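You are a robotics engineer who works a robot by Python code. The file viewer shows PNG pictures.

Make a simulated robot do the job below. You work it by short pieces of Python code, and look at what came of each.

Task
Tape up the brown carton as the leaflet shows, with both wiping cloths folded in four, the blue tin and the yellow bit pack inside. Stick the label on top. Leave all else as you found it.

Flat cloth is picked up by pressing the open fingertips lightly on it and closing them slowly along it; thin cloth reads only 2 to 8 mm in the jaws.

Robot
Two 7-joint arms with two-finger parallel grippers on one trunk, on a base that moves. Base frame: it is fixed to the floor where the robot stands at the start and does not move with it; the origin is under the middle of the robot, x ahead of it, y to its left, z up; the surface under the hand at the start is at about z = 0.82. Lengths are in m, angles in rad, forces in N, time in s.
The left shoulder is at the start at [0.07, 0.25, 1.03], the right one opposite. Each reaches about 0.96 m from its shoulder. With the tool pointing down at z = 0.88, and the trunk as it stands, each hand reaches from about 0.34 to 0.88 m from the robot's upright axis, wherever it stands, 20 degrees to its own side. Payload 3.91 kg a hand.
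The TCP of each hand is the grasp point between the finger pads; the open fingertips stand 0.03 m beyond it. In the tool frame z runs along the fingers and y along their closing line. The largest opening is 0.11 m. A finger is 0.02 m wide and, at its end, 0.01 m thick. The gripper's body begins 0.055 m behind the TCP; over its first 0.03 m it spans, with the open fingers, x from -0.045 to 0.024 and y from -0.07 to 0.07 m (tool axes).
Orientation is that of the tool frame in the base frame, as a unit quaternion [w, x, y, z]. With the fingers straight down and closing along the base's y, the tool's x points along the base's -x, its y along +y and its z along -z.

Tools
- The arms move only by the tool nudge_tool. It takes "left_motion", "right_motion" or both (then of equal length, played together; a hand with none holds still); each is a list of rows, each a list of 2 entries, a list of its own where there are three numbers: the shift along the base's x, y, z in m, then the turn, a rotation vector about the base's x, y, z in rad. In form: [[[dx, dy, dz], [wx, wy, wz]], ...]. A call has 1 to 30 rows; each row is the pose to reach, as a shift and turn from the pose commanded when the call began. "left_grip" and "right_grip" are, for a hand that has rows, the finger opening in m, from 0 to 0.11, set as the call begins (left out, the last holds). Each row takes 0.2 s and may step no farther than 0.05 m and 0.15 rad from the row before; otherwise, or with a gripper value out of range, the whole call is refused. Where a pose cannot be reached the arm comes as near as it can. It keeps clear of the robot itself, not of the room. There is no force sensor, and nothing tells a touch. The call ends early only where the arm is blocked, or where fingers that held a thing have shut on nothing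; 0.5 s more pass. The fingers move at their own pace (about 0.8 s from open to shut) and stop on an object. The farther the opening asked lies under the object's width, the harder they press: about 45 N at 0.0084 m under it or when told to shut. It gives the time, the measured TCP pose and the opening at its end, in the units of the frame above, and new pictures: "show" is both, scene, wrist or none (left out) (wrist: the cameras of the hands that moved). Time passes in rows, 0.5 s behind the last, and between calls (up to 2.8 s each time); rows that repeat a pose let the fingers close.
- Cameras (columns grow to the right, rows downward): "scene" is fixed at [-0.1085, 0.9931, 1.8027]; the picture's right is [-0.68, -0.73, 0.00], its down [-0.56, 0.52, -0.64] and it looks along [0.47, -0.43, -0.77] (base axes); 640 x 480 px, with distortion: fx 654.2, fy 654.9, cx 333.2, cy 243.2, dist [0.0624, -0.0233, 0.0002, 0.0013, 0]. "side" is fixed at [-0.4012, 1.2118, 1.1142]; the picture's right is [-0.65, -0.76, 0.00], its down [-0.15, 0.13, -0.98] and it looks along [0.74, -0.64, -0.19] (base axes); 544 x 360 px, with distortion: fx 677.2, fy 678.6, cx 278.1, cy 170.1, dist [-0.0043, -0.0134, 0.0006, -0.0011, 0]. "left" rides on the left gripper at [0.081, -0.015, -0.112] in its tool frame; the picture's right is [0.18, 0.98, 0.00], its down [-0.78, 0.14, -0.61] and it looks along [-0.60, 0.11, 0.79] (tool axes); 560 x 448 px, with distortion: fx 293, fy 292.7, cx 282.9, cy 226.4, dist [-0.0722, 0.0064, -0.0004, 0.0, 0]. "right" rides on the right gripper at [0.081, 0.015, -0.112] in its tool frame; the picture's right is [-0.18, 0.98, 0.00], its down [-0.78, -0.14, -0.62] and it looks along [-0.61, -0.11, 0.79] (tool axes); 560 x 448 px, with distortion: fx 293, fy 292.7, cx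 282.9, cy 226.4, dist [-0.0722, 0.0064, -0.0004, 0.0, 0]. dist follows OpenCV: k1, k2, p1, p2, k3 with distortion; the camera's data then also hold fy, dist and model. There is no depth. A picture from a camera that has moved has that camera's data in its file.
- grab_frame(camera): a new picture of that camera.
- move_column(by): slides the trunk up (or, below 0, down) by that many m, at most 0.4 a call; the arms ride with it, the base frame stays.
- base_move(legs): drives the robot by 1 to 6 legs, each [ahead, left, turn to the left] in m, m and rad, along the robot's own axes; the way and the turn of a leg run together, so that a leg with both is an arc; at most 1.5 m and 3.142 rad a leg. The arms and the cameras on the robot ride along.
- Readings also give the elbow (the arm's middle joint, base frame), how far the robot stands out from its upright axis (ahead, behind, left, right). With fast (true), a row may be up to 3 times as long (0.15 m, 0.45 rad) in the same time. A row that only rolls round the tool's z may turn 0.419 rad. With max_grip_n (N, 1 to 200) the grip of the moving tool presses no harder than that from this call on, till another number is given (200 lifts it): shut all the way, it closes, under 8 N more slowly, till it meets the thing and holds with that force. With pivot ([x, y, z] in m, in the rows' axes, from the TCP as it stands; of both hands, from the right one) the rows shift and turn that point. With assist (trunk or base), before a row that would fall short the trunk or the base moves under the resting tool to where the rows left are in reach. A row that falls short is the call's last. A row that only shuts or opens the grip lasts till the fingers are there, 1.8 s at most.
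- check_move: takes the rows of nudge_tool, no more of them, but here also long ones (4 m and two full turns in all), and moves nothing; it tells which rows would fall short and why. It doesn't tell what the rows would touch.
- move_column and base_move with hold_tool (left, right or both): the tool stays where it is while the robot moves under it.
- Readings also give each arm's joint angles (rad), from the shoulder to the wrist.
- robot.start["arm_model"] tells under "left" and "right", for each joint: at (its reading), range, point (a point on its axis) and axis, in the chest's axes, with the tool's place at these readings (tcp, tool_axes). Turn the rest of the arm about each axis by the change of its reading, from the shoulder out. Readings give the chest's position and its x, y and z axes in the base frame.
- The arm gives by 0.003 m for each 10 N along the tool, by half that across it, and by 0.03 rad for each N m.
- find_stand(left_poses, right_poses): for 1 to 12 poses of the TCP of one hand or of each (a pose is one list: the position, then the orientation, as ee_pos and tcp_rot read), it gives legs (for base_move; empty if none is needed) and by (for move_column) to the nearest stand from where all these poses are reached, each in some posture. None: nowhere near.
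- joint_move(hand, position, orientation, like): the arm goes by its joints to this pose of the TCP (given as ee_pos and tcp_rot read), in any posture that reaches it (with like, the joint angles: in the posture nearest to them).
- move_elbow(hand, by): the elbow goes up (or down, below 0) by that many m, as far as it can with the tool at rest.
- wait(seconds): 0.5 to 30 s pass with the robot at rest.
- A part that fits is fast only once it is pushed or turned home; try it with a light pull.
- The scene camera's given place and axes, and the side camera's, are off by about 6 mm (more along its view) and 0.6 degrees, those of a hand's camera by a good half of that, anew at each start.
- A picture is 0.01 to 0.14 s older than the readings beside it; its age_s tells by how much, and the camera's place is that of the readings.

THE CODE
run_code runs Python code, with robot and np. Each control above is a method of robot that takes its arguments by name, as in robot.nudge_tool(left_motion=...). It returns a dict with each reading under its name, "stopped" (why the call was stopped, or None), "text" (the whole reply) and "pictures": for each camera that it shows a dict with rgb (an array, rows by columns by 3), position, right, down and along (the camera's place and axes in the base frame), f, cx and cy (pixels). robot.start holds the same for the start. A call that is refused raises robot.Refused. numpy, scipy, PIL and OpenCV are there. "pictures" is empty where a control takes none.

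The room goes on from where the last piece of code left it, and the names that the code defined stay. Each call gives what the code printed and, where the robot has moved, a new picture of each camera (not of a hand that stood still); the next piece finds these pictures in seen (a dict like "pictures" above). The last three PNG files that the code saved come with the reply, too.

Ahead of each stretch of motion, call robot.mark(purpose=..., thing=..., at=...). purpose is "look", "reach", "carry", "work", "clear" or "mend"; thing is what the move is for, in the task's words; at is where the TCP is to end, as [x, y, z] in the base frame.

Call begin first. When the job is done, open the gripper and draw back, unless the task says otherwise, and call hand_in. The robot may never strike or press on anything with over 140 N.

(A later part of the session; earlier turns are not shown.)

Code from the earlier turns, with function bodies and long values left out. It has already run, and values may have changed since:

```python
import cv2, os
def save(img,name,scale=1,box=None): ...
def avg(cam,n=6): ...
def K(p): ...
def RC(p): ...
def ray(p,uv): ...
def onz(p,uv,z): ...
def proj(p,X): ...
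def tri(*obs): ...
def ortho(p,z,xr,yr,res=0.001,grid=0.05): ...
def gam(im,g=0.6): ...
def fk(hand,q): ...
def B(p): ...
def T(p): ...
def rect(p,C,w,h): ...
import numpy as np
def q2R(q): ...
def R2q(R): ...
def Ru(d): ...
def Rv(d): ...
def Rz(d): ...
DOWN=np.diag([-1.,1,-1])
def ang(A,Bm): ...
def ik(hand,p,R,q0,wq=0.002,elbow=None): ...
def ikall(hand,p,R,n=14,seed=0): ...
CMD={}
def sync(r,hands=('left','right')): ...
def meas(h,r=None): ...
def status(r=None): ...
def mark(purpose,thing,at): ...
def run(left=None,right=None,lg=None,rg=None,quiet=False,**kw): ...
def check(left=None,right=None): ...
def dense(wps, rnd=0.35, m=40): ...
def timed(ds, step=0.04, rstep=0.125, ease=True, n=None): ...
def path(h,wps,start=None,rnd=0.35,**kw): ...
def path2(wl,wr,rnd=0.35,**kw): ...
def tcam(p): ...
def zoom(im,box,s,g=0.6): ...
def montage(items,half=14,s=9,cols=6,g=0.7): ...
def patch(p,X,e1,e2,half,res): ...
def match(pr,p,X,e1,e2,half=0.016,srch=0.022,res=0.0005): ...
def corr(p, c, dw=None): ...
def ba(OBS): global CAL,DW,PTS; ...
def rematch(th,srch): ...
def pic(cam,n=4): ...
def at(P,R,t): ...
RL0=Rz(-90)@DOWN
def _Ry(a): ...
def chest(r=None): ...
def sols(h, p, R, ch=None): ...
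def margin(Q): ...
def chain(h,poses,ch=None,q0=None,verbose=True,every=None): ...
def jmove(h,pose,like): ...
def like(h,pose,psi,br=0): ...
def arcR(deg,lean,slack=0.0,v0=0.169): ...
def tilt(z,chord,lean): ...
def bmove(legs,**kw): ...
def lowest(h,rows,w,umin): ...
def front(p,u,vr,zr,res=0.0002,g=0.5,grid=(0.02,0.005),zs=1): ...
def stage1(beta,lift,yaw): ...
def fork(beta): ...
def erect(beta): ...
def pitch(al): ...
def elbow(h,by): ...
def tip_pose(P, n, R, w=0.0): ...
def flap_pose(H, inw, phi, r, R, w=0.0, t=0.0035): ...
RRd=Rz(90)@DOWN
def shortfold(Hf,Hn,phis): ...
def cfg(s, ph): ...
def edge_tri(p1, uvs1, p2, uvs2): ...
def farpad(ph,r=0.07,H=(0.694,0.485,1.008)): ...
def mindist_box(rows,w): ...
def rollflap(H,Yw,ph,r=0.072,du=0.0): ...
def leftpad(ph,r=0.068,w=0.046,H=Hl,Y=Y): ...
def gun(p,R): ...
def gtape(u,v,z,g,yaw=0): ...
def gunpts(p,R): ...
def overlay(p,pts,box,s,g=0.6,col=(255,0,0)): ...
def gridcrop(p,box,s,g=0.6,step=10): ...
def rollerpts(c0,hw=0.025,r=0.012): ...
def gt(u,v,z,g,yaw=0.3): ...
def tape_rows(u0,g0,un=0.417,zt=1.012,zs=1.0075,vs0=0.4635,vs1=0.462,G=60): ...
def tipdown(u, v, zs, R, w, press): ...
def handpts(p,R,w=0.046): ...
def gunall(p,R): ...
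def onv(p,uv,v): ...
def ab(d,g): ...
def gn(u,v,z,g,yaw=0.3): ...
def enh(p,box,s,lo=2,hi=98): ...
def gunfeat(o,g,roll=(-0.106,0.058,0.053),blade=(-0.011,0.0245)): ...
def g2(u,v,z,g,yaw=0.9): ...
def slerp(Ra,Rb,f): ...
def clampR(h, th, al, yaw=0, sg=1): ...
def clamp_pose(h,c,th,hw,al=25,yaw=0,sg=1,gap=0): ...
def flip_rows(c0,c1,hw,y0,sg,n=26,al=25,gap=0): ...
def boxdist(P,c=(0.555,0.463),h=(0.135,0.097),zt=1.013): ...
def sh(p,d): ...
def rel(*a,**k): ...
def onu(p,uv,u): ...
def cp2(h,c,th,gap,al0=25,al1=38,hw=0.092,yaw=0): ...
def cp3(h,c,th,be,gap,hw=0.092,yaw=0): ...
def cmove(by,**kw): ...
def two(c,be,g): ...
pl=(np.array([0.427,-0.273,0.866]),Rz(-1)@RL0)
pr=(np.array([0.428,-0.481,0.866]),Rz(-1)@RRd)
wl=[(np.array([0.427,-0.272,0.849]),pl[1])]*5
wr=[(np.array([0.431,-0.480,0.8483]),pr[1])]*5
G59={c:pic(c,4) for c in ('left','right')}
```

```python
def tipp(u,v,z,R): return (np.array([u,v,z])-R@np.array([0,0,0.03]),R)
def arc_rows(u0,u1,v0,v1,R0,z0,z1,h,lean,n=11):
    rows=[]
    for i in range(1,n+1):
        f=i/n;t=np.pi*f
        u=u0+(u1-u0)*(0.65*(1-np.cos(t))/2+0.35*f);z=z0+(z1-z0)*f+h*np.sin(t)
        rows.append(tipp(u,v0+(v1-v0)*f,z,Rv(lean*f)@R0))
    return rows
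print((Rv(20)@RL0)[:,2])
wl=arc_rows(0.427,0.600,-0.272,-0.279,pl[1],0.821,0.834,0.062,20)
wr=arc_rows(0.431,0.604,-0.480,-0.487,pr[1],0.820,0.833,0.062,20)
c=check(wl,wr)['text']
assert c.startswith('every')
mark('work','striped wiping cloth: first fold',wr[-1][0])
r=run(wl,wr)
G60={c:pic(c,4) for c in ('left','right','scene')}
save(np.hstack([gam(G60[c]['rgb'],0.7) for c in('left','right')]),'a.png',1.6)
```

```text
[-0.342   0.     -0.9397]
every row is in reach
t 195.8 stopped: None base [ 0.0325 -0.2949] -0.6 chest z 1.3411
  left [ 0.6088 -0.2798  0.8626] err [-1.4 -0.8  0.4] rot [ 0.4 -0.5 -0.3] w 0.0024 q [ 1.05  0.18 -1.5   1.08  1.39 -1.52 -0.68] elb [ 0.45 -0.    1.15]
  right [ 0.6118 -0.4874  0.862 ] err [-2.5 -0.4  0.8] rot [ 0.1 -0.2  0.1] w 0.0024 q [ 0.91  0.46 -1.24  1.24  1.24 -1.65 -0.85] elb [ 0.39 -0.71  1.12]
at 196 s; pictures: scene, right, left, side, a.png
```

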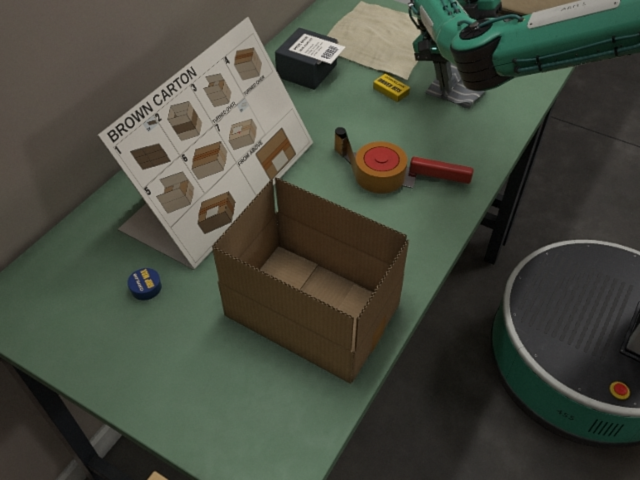

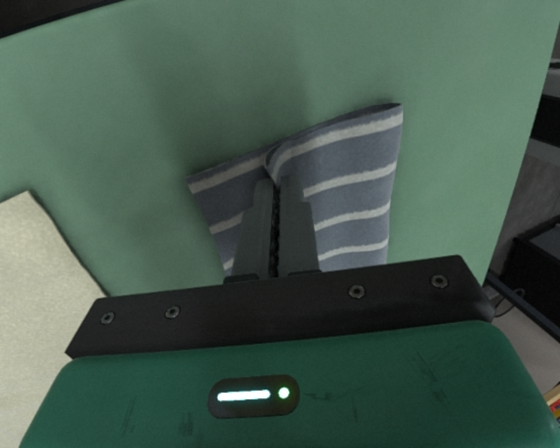

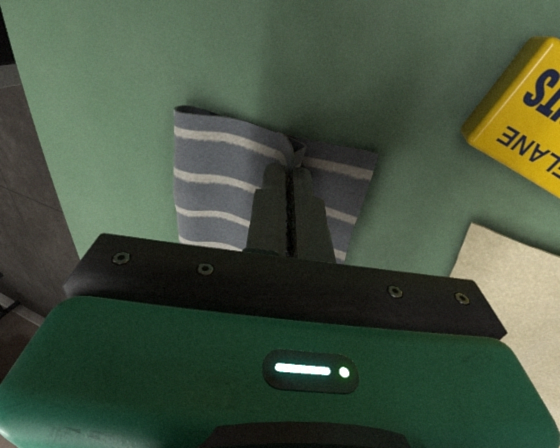

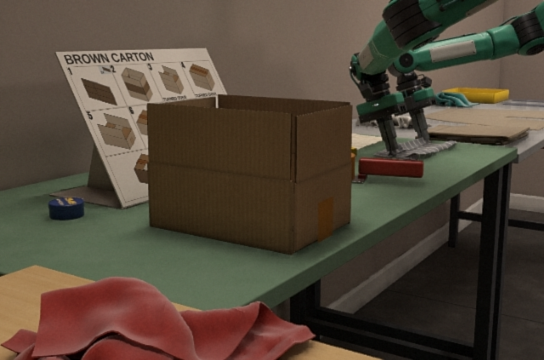

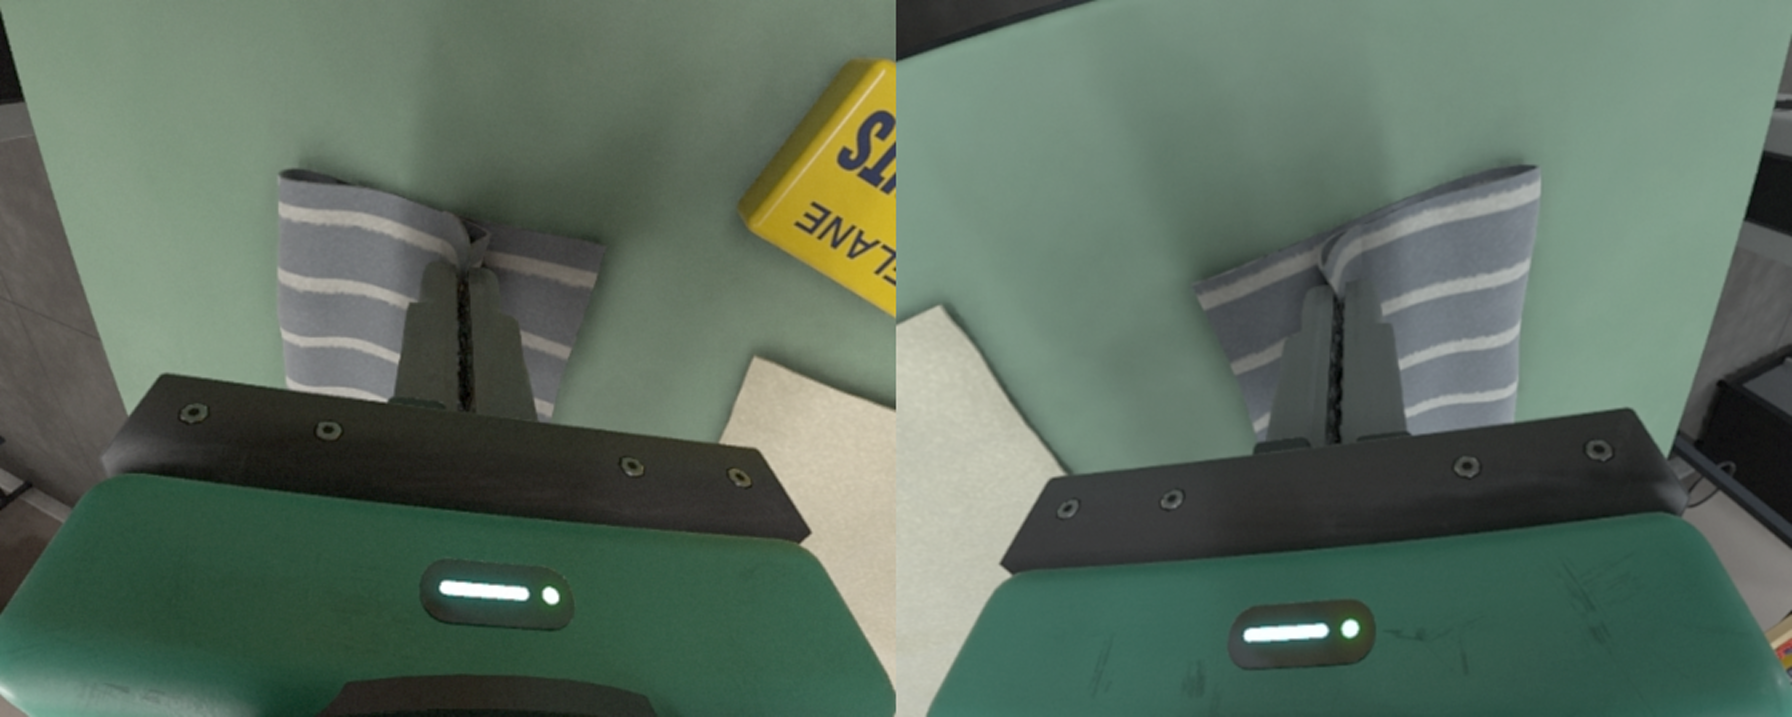

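```python
print(onz(G60['left'],(378,152.5),0.821),onz(G60['left'],(174,108),0.826))
print(onz(G60['right'],(186,179),0.821),onz(G60['right'],(402,104),0.826))
save(np.hstack([gam(G60[c]['rgb'],0.7)[90:260,160:420] for c in('left','right')]),'a.png',3.5)
```

```text
[ 0.6418 -0.2543  0.821 ] [ 0.5229 -0.2593  0.826 ]
[ 0.6478 -0.5068  0.821 ] [ 0.5176 -0.5114  0.826 ]
at 196 s; pictures: a.png
```

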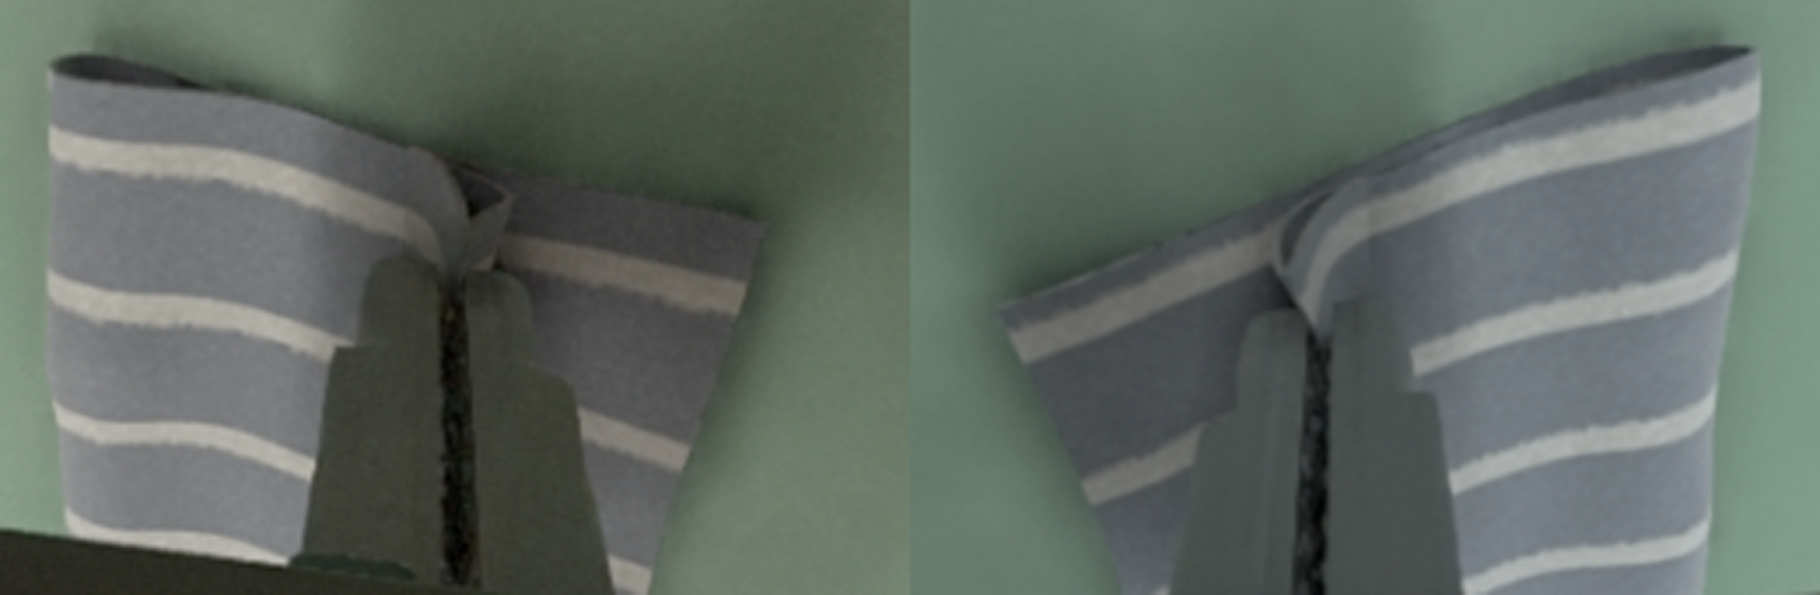

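```python
p0,R0=CMD['left'];q0,Q0=CMD['right']
pl=(np.array([0.583,-0.381,0.97]),Rz(-1)@DOWN);pr=(np.array([0.64,-0.575,1.0]),RRd)
wl,wr=path2([(p0+np.array([0.012,0,0.035]),R0),(np.array([0.61,-0.31,0.96]),slerp(R0,pl[1],0.35)),pl],[(q0+np.array([0.012,0,0.035]),Q0),(np.array([0.635,-0.54,0.97]),slerp(Q0,RRd,0.6)),pr])
wl=[(p0+np.array([0.002,0,0.002]),R0)]*2+wl;wr=[(q0+np.array([0.002,0,0.002]),Q0)]*2+wr
c=check(wl,wr)['text']
assert c.startswith('every')
mark('reach','striped wiping cloth: middle of the folded strip',pl[0])
r=run(wl,wr,lg=0.045,rg=0.036,max_grip_n=200)
G61={c:pic(c,4) for c in ('left','right','scene')}
save(np.hstack([gam(ortho(G61[c],0.825,(0.45,0.75),(-0.56,-0.2),0.0005,grid=0.05),0.8) for c in('left','right')]),'a.png')
```

```text
every row is in reach
t 200.3 stopped: None base [ 0.0326 -0.2949] -0.6 chest z 1.3412
  left [ 0.581  -0.3813  0.9704] err [-2.  -0.3  0.4] rot [ 0.7  0.5 -0.4] w 0.0456 q [ 1.1   0.1  -1.42  1.43  1.09 -1.61  1.27] elb [ 0.46 -0.03  1.16]
  right [ 0.6384 -0.5766  0.9998] err [-1.6 -1.6 -0.2] rot [-0.1 -0.2  0.2] w 0.0363 q [ 1.01  0.77 -1.15  1.63  1.17 -1.6  -0.82] elb [ 0.35 -0.82  1.19]
at 200 s; pictures: scene, right, left, side, a.png
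```

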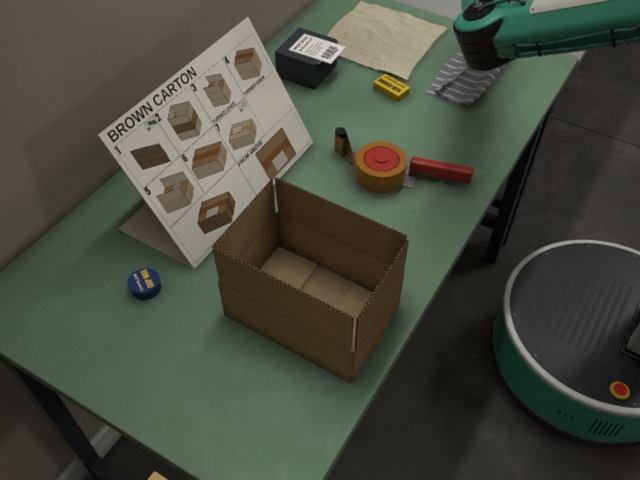

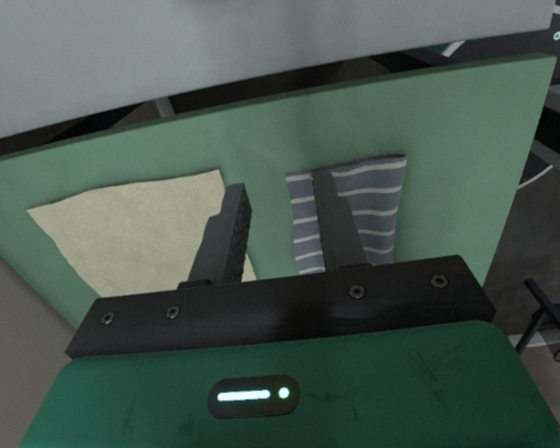

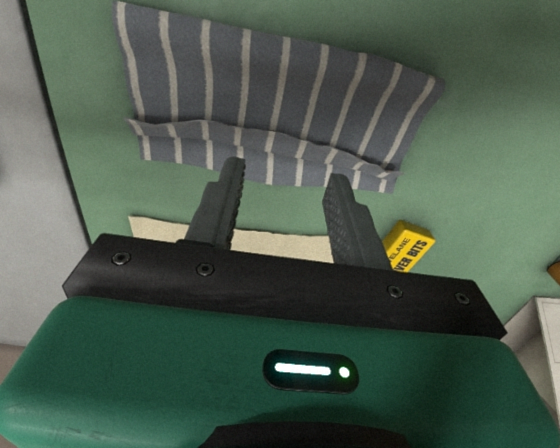

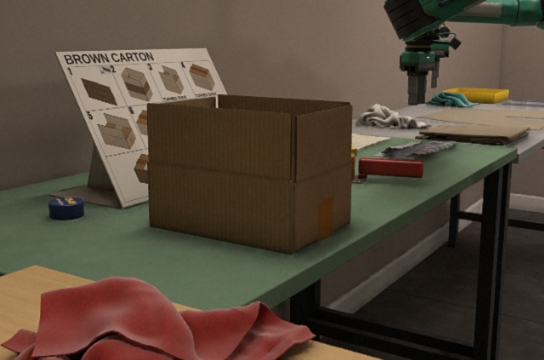

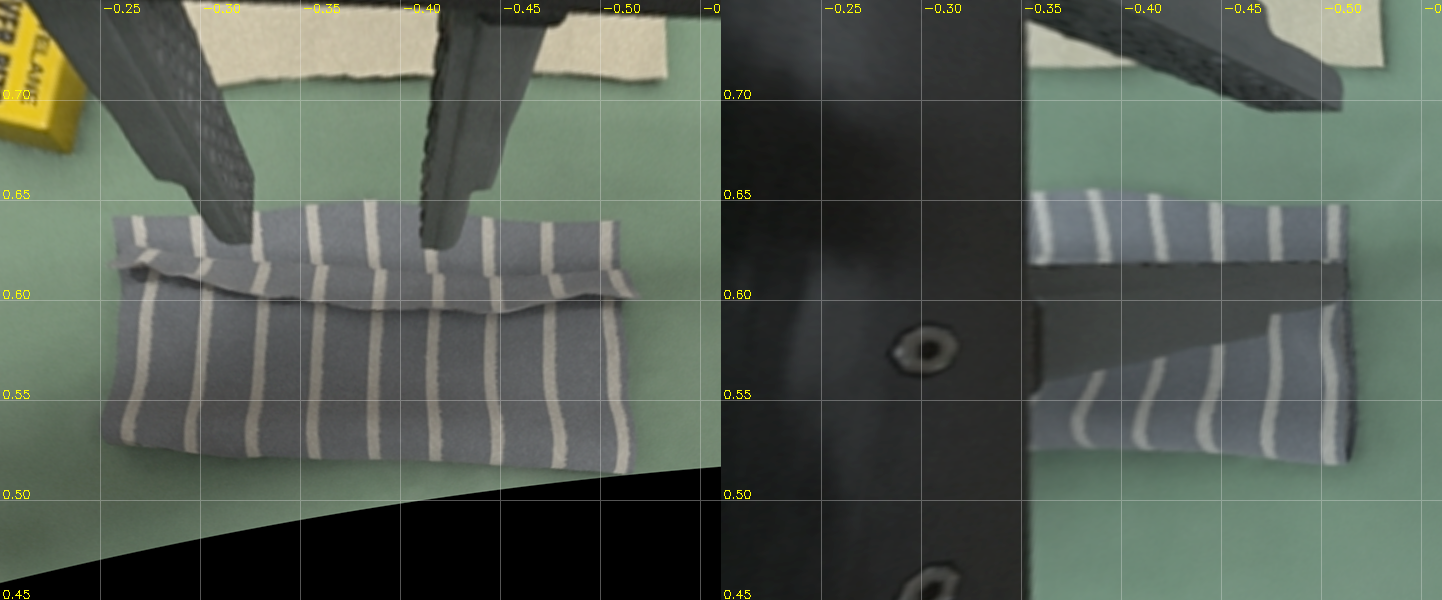

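```python
R=pl[1]
rows=[(np.array([u,-0.383,z]),R) for u,z in [(0.578,0.925),(0.574,0.885),(0.572,0.862),(0.574,0.8545),(0.588,0.854),(0.603,0.854),(0.618,0.8555),(0.633,0.856),(0.648,0.856),(0.655,0.865),(0.645,0.895),(0.615,0.925),(0.59,0.935)]]
mark('mend','striped wiping cloth: smooth its turned-back edge',rows[8][0])
r=run(rows,None,lg=0.11)
G62={c:pic(c,4) for c in ('left','right','scene')}
save(np.hstack([gam(ortho(G62[c],0.825,(0.45,0.75),(-0.56,-0.2),0.0005,grid=0.05),0.8) for c in('left','right')]),'a.png')
```

```text
t 203.4 stopped: None base [ 0.0326 -0.2949] -0.6 chest z 1.3415
  left [ 0.5886 -0.3827  0.9353] err [-1.4  0.3  0.3] rot [ 0.4  0.4 -0.2] w 0.1095 q [ 1.06  0.08 -1.44  1.35  1.06 -1.54  1.23] elb [ 0.45 -0.04  1.15]
  right [ 0.6384 -0.576   0.9998] err [-1.6 -1.  -0.2] rot [-0.1 -0.2  0.2] w 0.0363 q [ 1.01  0.77 -1.15  1.63  1.17 -1.6  -0.82] elb [ 0.35 -0.82  1.19]
at 203 s; pictures: scene, left, side, a.png
```

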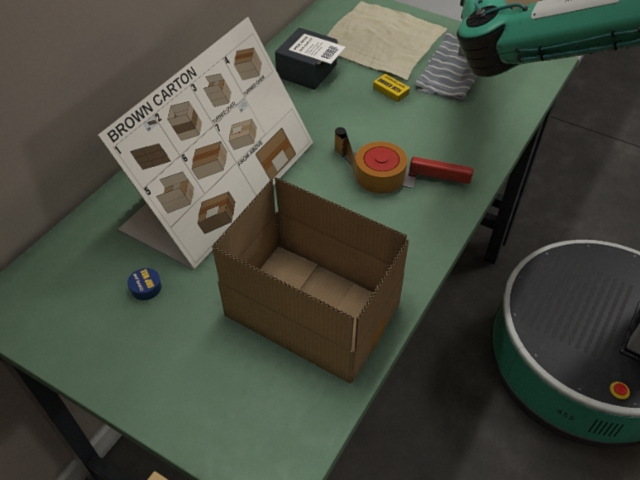

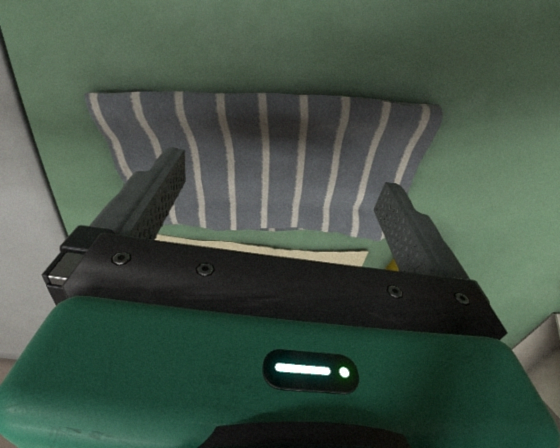

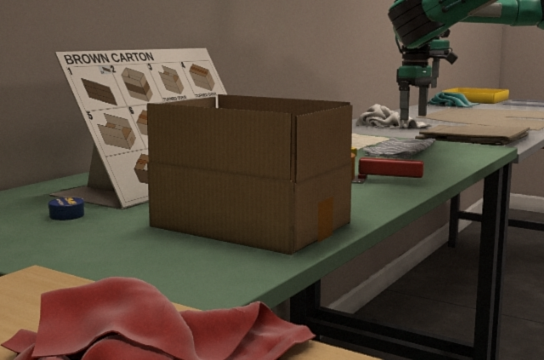

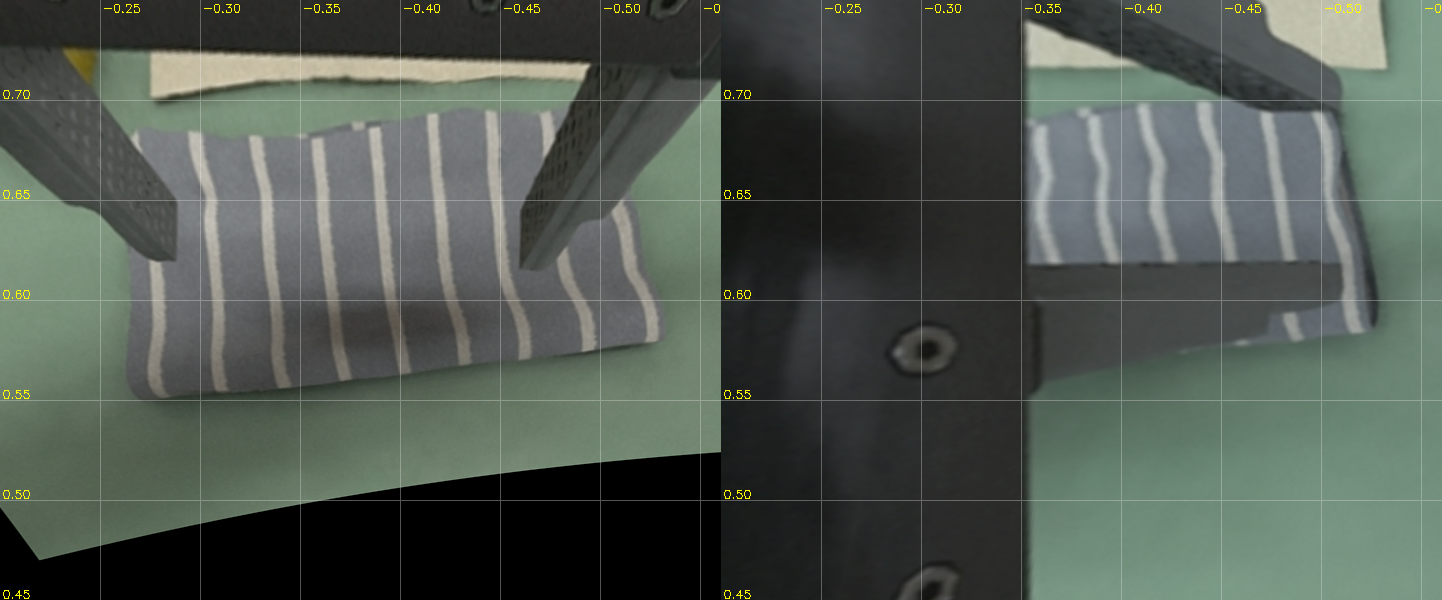

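```python
R=Rz(6)@DOWN
rows=path('left',[(np.array([0.634,-0.3885,0.875]),R),(np.array([0.635,-0.3885,0.851]),R)],step=0.025)
rows.insert(-1,(np.array([0.635,-0.3885,0.857]),R))
mark('reach','striped wiping cloth: middle of the folded strip',rows[-1][0])
r=run(rows,None,lg=0.046)
mark('work','striped wiping cloth: pinch both layers',rows[-1][0])
r=run([rows[-1]],None,lg=0.0,max_grip_n=30)
G63={c:pic(c,4) for c in ('left','right')}
save(np.hstack([gam(G63[c]['rgb'],0.7) for c in('left','right')]),'a.png',1.6)
```

```text
t 205.0 stopped: None base [ 0.0326 -0.2949] -0.6 chest z 1.342
  left [ 0.6331 -0.3883  0.8521] err [-1.9  0.2  1.1] rot [ 0.3  0.5 -0.4] w 0.0459 q [ 1.   -0.03 -1.45  1.    1.02 -1.38  1.15] elb [ 0.44 -0.08  1.13]
  right [ 0.638  -0.5758  1.    ] err [-2.  -0.8 -0. ] rot [-0.1 -0.2  0.2] w 0.0363 q [ 1.01  0.77 -1.15  1.63  1.17 -1.6  -0.82] elb [ 0.35 -0.82  1.19]
t 207.5 stopped: None base [ 0.0326 -0.2949] -0.6 chest z 1.3419
  left [ 0.6331 -0.3884  0.8521] err [-1.9  0.1  1.1] rot [ 0.5  0.4 -0.4] w 0.0021 q [ 1.   -0.03 -1.45  0.99  1.02 -1.38  1.16] elb [ 0.44 -0.08  1.13]
  right [ 0.6381 -0.5758  0.9999] err [-1.9 -0.8 -0.1] rot [-0.1 -0.2  0.2] w 0.0363 q [ 1.01  0.77 -1.15  1.63  1.17 -1.6  -0.82] elb [ 0.35 -0.82  1.19]
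at 208 s; pictures: scene, left, side, a.png
```

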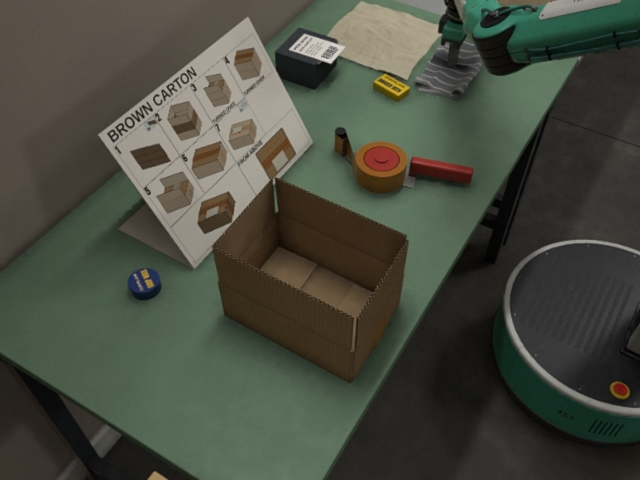

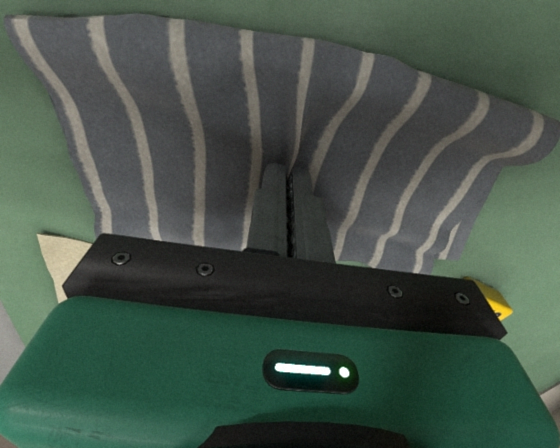

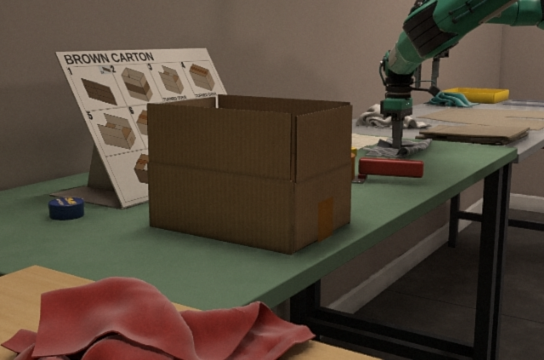

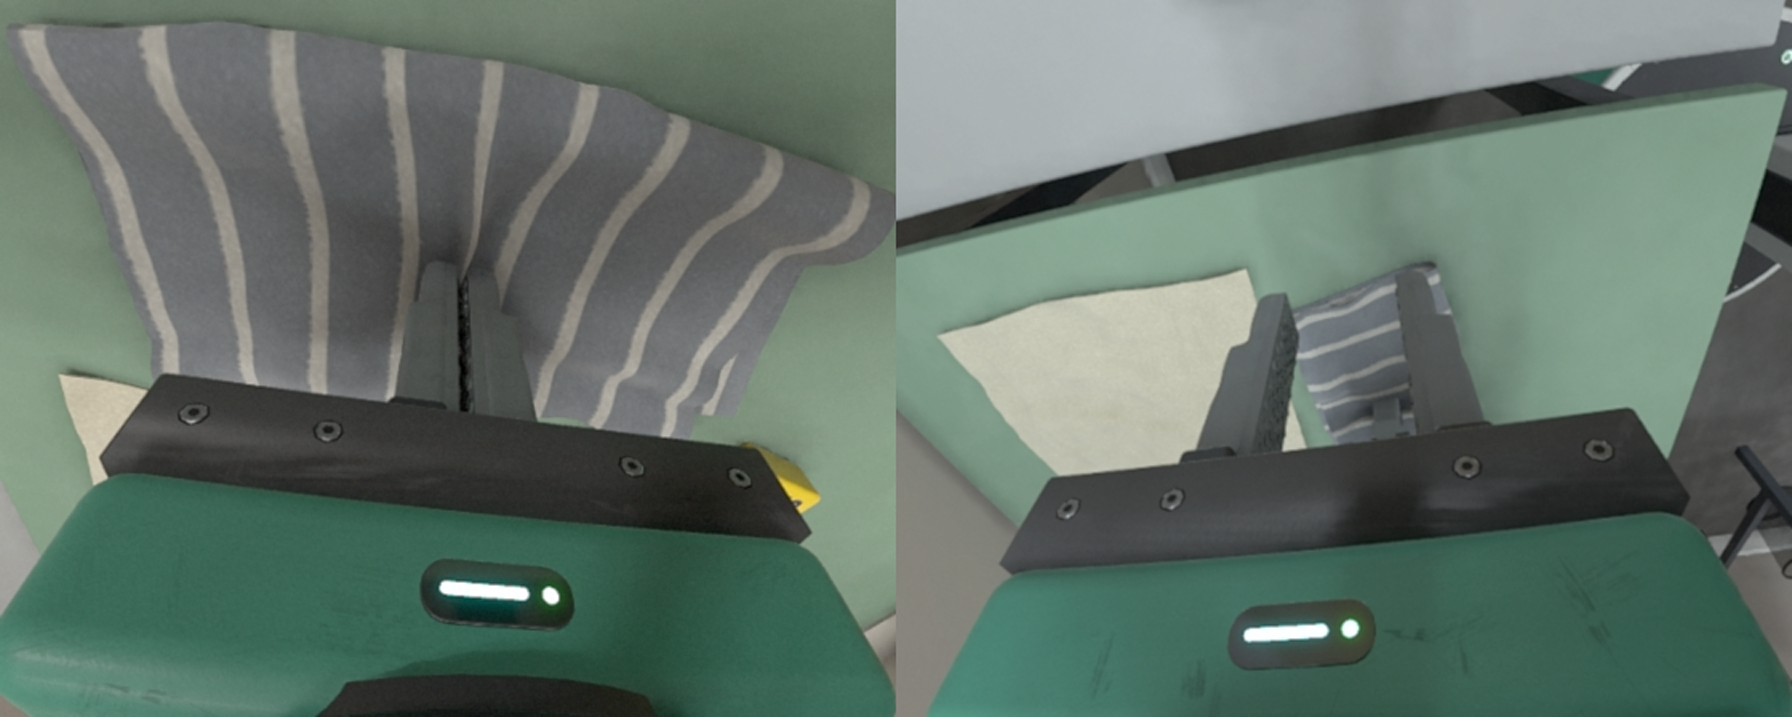

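```python
save(np.hstack([gam(ortho(G63[c],0.824,(0.52,0.73),(-0.56,-0.22),0.0004,grid=0.05),0.8) for c in('left','right')]),'a.png')
```

```text
at 208 s; pictures: a.png
```

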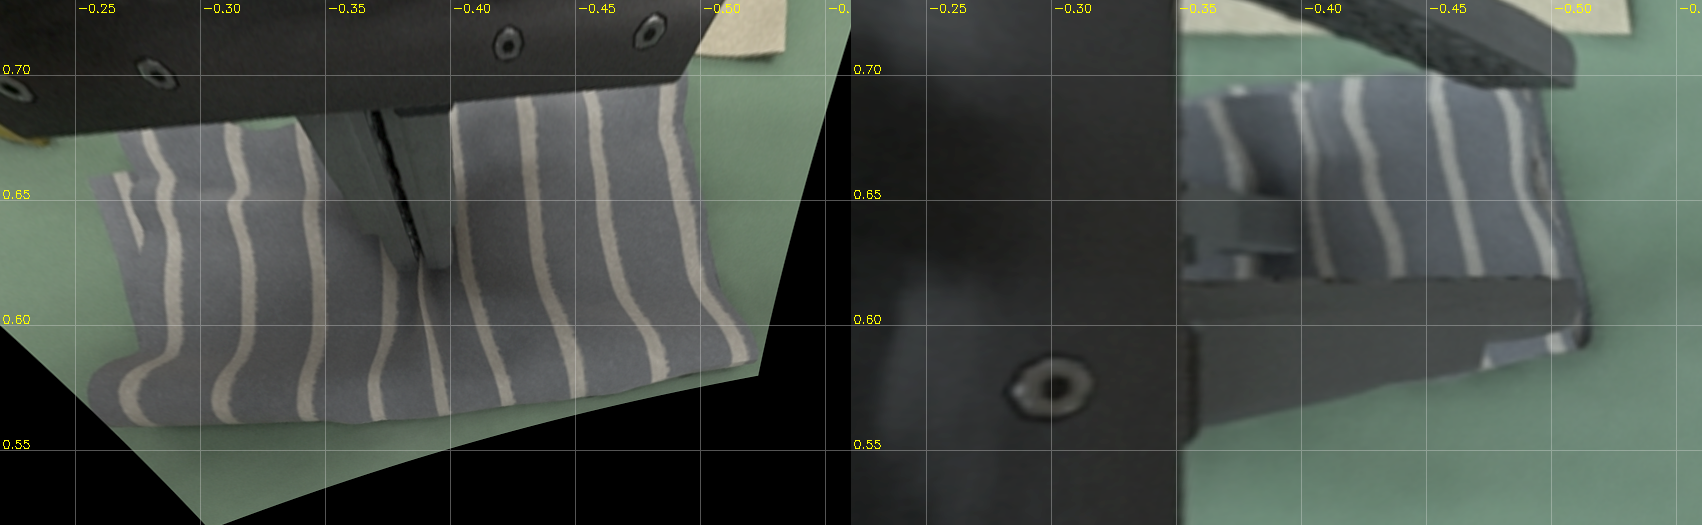

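```python
P=CMD['left']
mark('mend','striped wiping cloth: pinch both layers',sh(P,(0,0,-0.004))[0])
r=run([P,P,sh(P,(0,0,-0.002)),sh(P,(0,0,-0.0045))],None,lg=0.055)
G64a={c:pic(c,3) for c in ('left',)}
r=run([CMD['left']],None,lg=0.0,max_grip_n=40)
G64={c:pic(c,4) for c in ('left','right')}
save(np.hstack([gam(ortho(G[c],0.824,(0.52,0.73),(-0.56,-0.22),0.0004,grid=0.05),0.8) for G,c in((G64a,'left'),(G64,'left'))]),'a.png')
```

```text
t 213.4 stopped: None base [ 0.0326 -0.2949] -0.6 chest z 1.3421
  left [ 0.6335 -0.3888  0.8517] err [-1.5 -0.3  5.2] rot [ 0.3  0.3 -0.4] w 0.0552 q [ 1.   -0.03 -1.45  0.99  1.01 -1.38  1.15] elb [ 0.44 -0.08  1.13]
  right [ 0.6376 -0.5755  1.0004] err [-2.4 -0.5  0.4] rot [-0.1 -0.2  0.2] w 0.0363 q [ 1.01  0.77 -1.15  1.63  1.17 -1.6  -0.82] elb [ 0.35 -0.82  1.19]
t 215.2 stopped: None base [ 0.0326 -0.2949] -0.6 chest z 1.3421
  left [ 0.6334 -0.3904  0.8514] err [-1.6 -1.9  4.9] rot [ 0.5  0.2 -0.5] w 0.003 q [ 1.   -0.04 -1.45  0.98  1.01 -1.38  1.15] elb [ 0.44 -0.09  1.13]
  right [ 0.6376 -0.5758  1.0003] err [-2.4 -0.8  0.3] rot [-0.1 -0.2  0.3] w 0.0363 q [ 1.01  0.77 -1.15  1.63  1.17 -1.6  -0.82] elb [ 0.35 -0.81  1.19]
at 215 s; pictures: scene, side, a.png
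```

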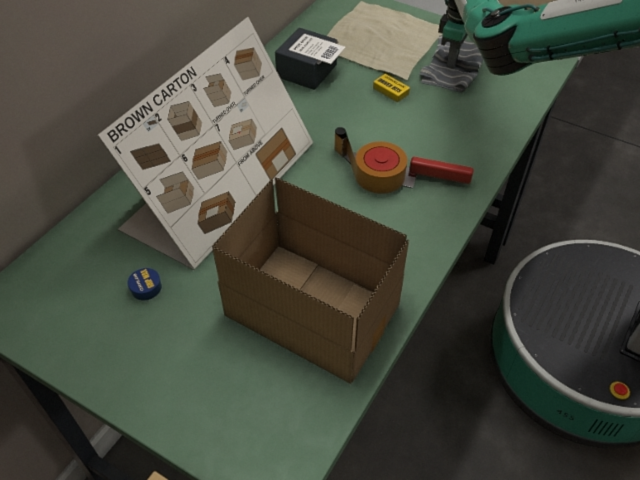

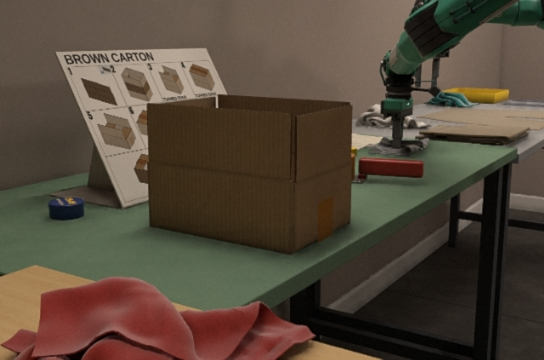

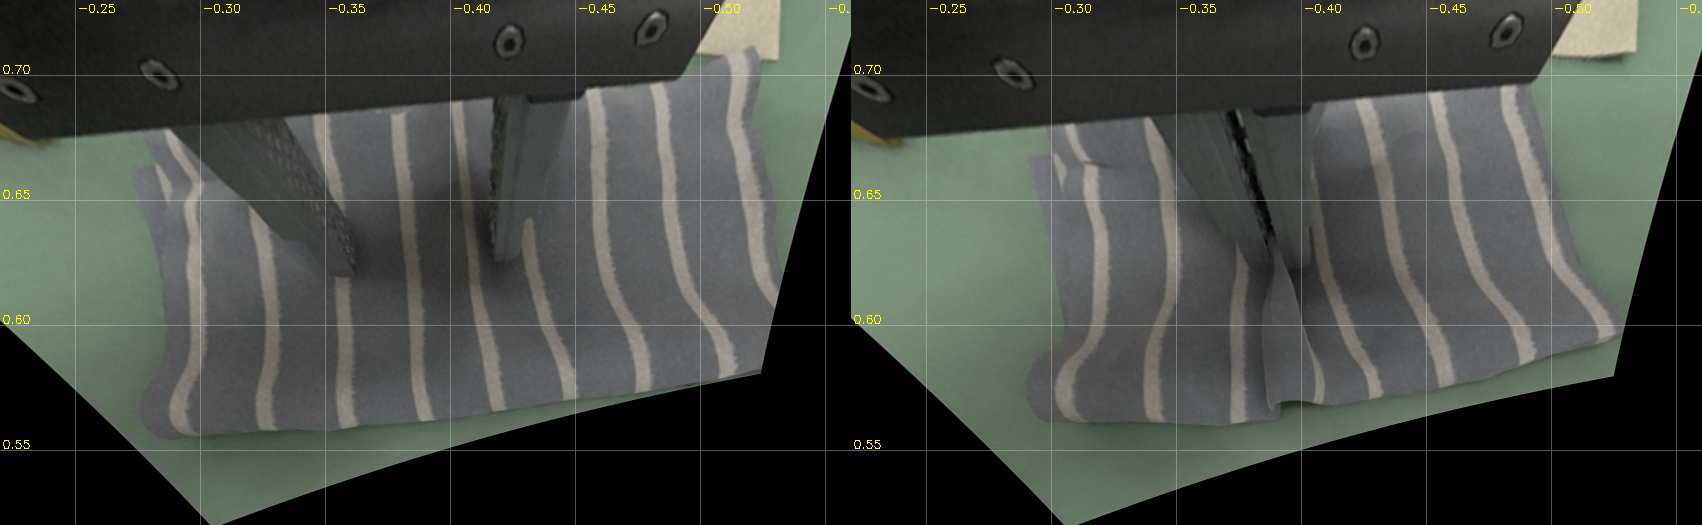

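```python
p0,R0=CMD['left']
rows=[(np.array([p0[0],p0[1],z]),R0) for z in (0.86,0.88,0.905,0.93,0.955,0.98,1.005,1.02)]
mark('work','striped wiping cloth: second fold by lifting its middle',rows[-1][0])
r=run(rows,None)
G65={c:pic(c,4) for c in ('left','right','side','scene')}
save(np.hstack([gam(G65[c]['rgb'],0.7) for c in('left','right')]),'a.png',1.6)
save(np.hstack([cv2.resize(gam(G65['side']['rgb'],0.6)[40:170,340:470],None,fx=6,fy=6,interpolation=cv2.INTER_CUBIC),cv2.resize(gam(G65['scene']['rgb'],0.7)[0:130,390:520],None,fx=6,fy=6,interpolation=cv2.INTER_CUBIC)]),'b.png')
```

```text
t 217.2 stopped: None base [ 0.0326 -0.2949] -0.6 chest z 1.3413
  left [ 0.634  -0.3888  1.0209] err [-1.  -0.3  0.9] rot [ 0.8  0.7 -0.4] w 0.003 q [ 1.18  0.04 -1.34  1.27  1.14 -1.66  1.28] elb [ 0.47 -0.05  1.2 ]
  right [ 0.6381 -0.5758  0.9999] err [-1.9 -0.8 -0.1] rot [-0.1 -0.2  0.3] w 0.0363 q [ 1.01  0.77 -1.15  1.63  1.17 -1.6  -0.82] elb [ 0.35 -0.82  1.19]
at 219 s; pictures: scene, left, side, a.png, b.png
```

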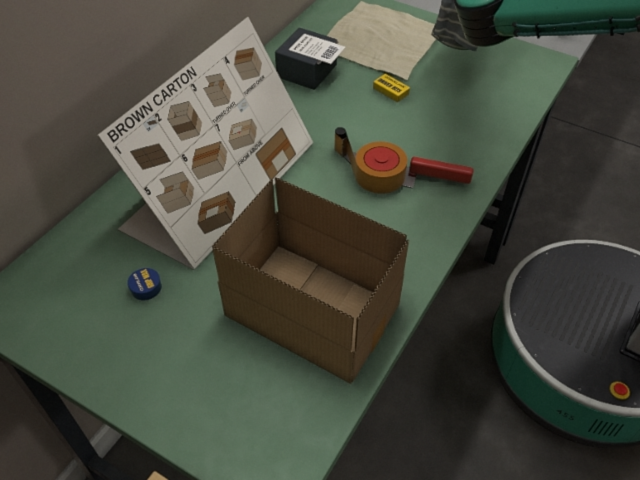

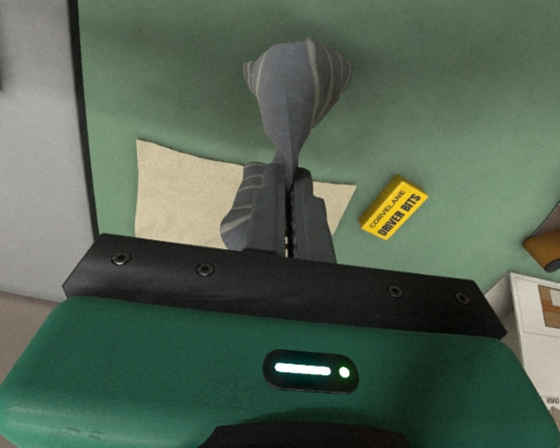

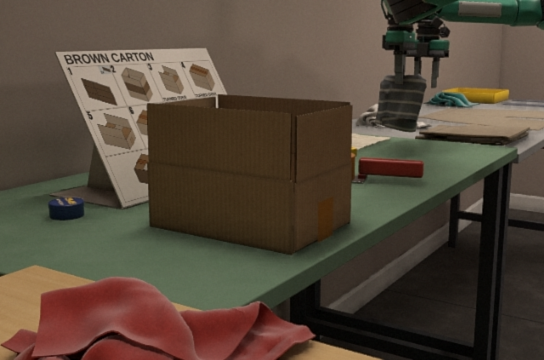

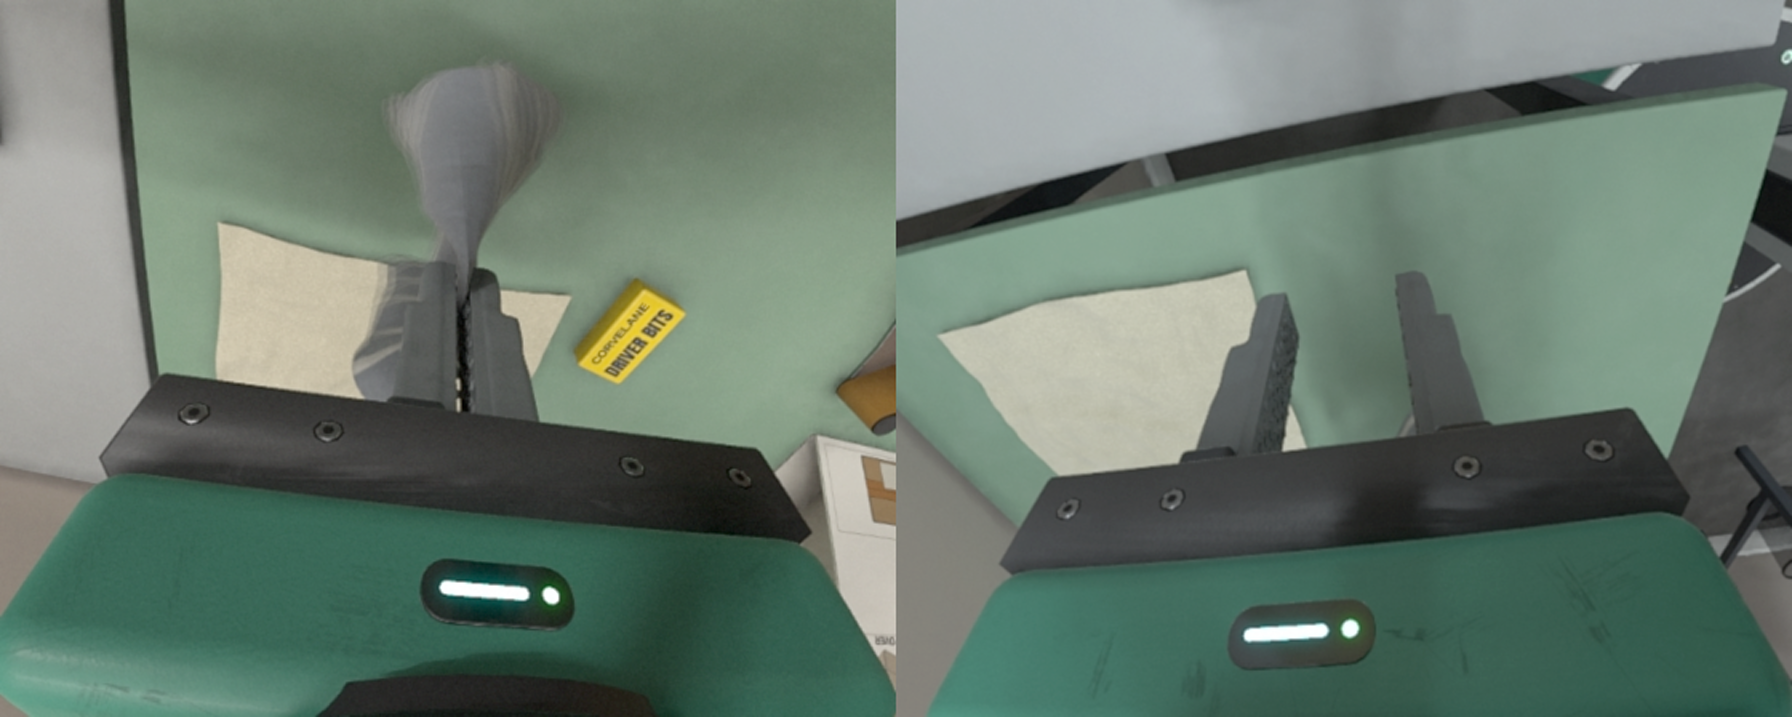

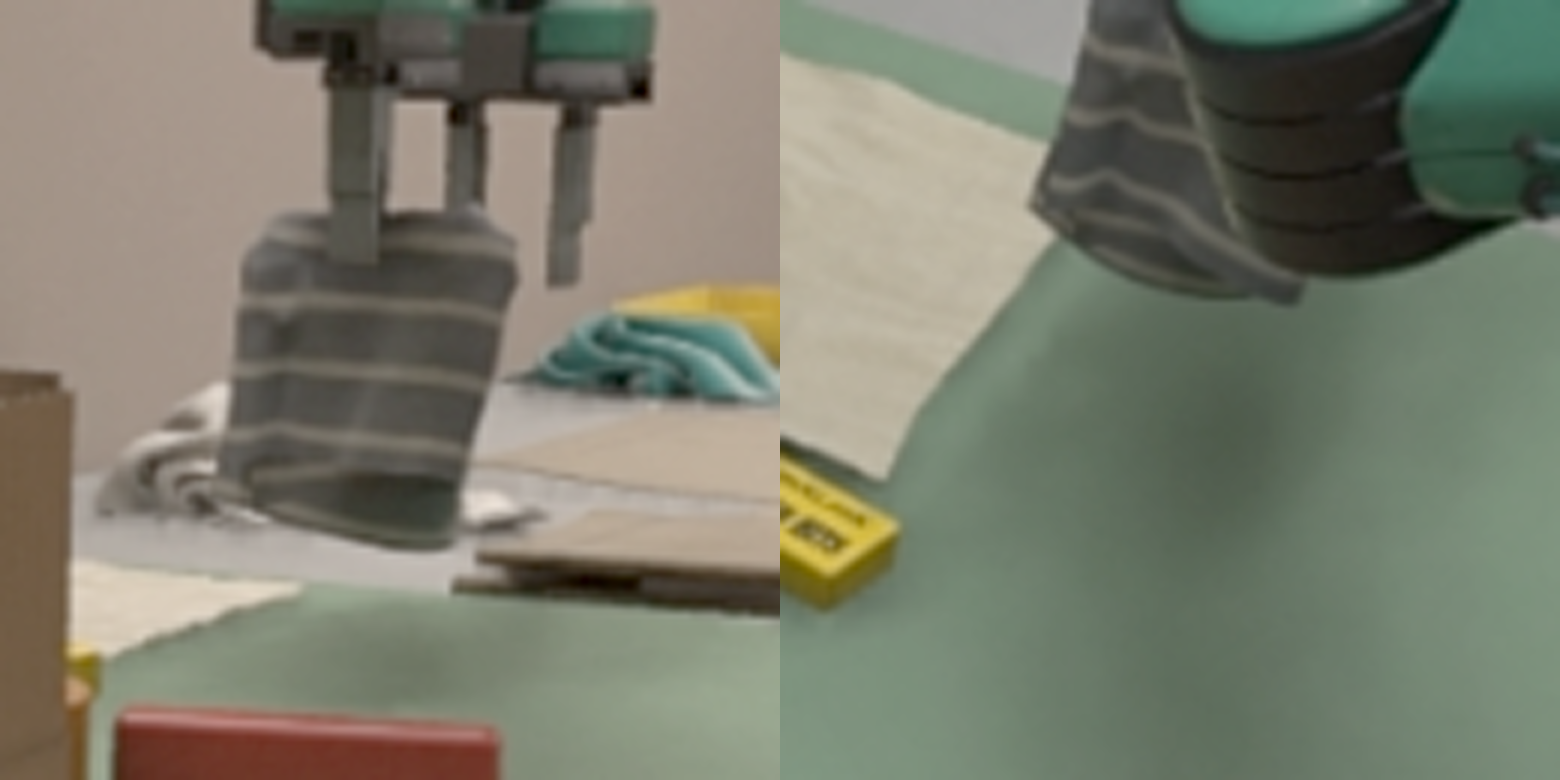

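```python
RB=Ru(5)@Rv(-15)@RL0
print(RB[:,2])
p0,R0=CMD['left']
pb=tipp(0.630,0.413,1.155,RB)
rows=path('left',[(np.array([0.625,-0.30,1.11]),slerp(R0,RB,0.12)),(np.array([0.61,0.0,1.185]),slerp(R0,RB,0.55)),(pb[0]+np.array([0,-0.10,0.005]),slerp(R0,RB,0.95)),pb],step=0.043)
rows.insert(-1,((rows[-2][0]*0.3+rows[-1][0]*0.7),RB))
print(len(rows));c=check(rows,None)['text']
assert c.startswith('every')
mark('carry','striped wiping cloth: into the carton',pb[0])
r=run(rows,None)
r=None
G66={c:pic(c,3) for c in ('left','side','scene')}
save(np.hstack([gam(ortho(G66[c],1.012,(0.38,0.72),(0.29,0.55),0.0005,grid=0.02),0.7) for c in('left','scene')]),'a.png')
```

```text
[ 0.2588  0.0842 -0.9623]
22
every row is in reach
t 224.5 stopped: None base [ 0.0326 -0.2949] -0.6 chest z 1.3424
  left [0.6205 0.4097 1.1842] err [-1.7 -0.8  0.3] rot [ 0.6 -0.3  0.1] w 0.003 q [ 1.33  1.38 -1.19  1.3   1.41 -1.41 -1.66] elb [0.2  0.34 1.33]
  right [ 0.6382 -0.5738  1.0004] err [-1.8  1.2  0.4] rot [-0.2 -0.1  0.2] w 0.0363 q [ 1.01  0.77 -1.15  1.63  1.17 -1.6  -0.82] elb [ 0.35 -0.82  1.19]
at 225 s; pictures: scene, left, side, a.png
```

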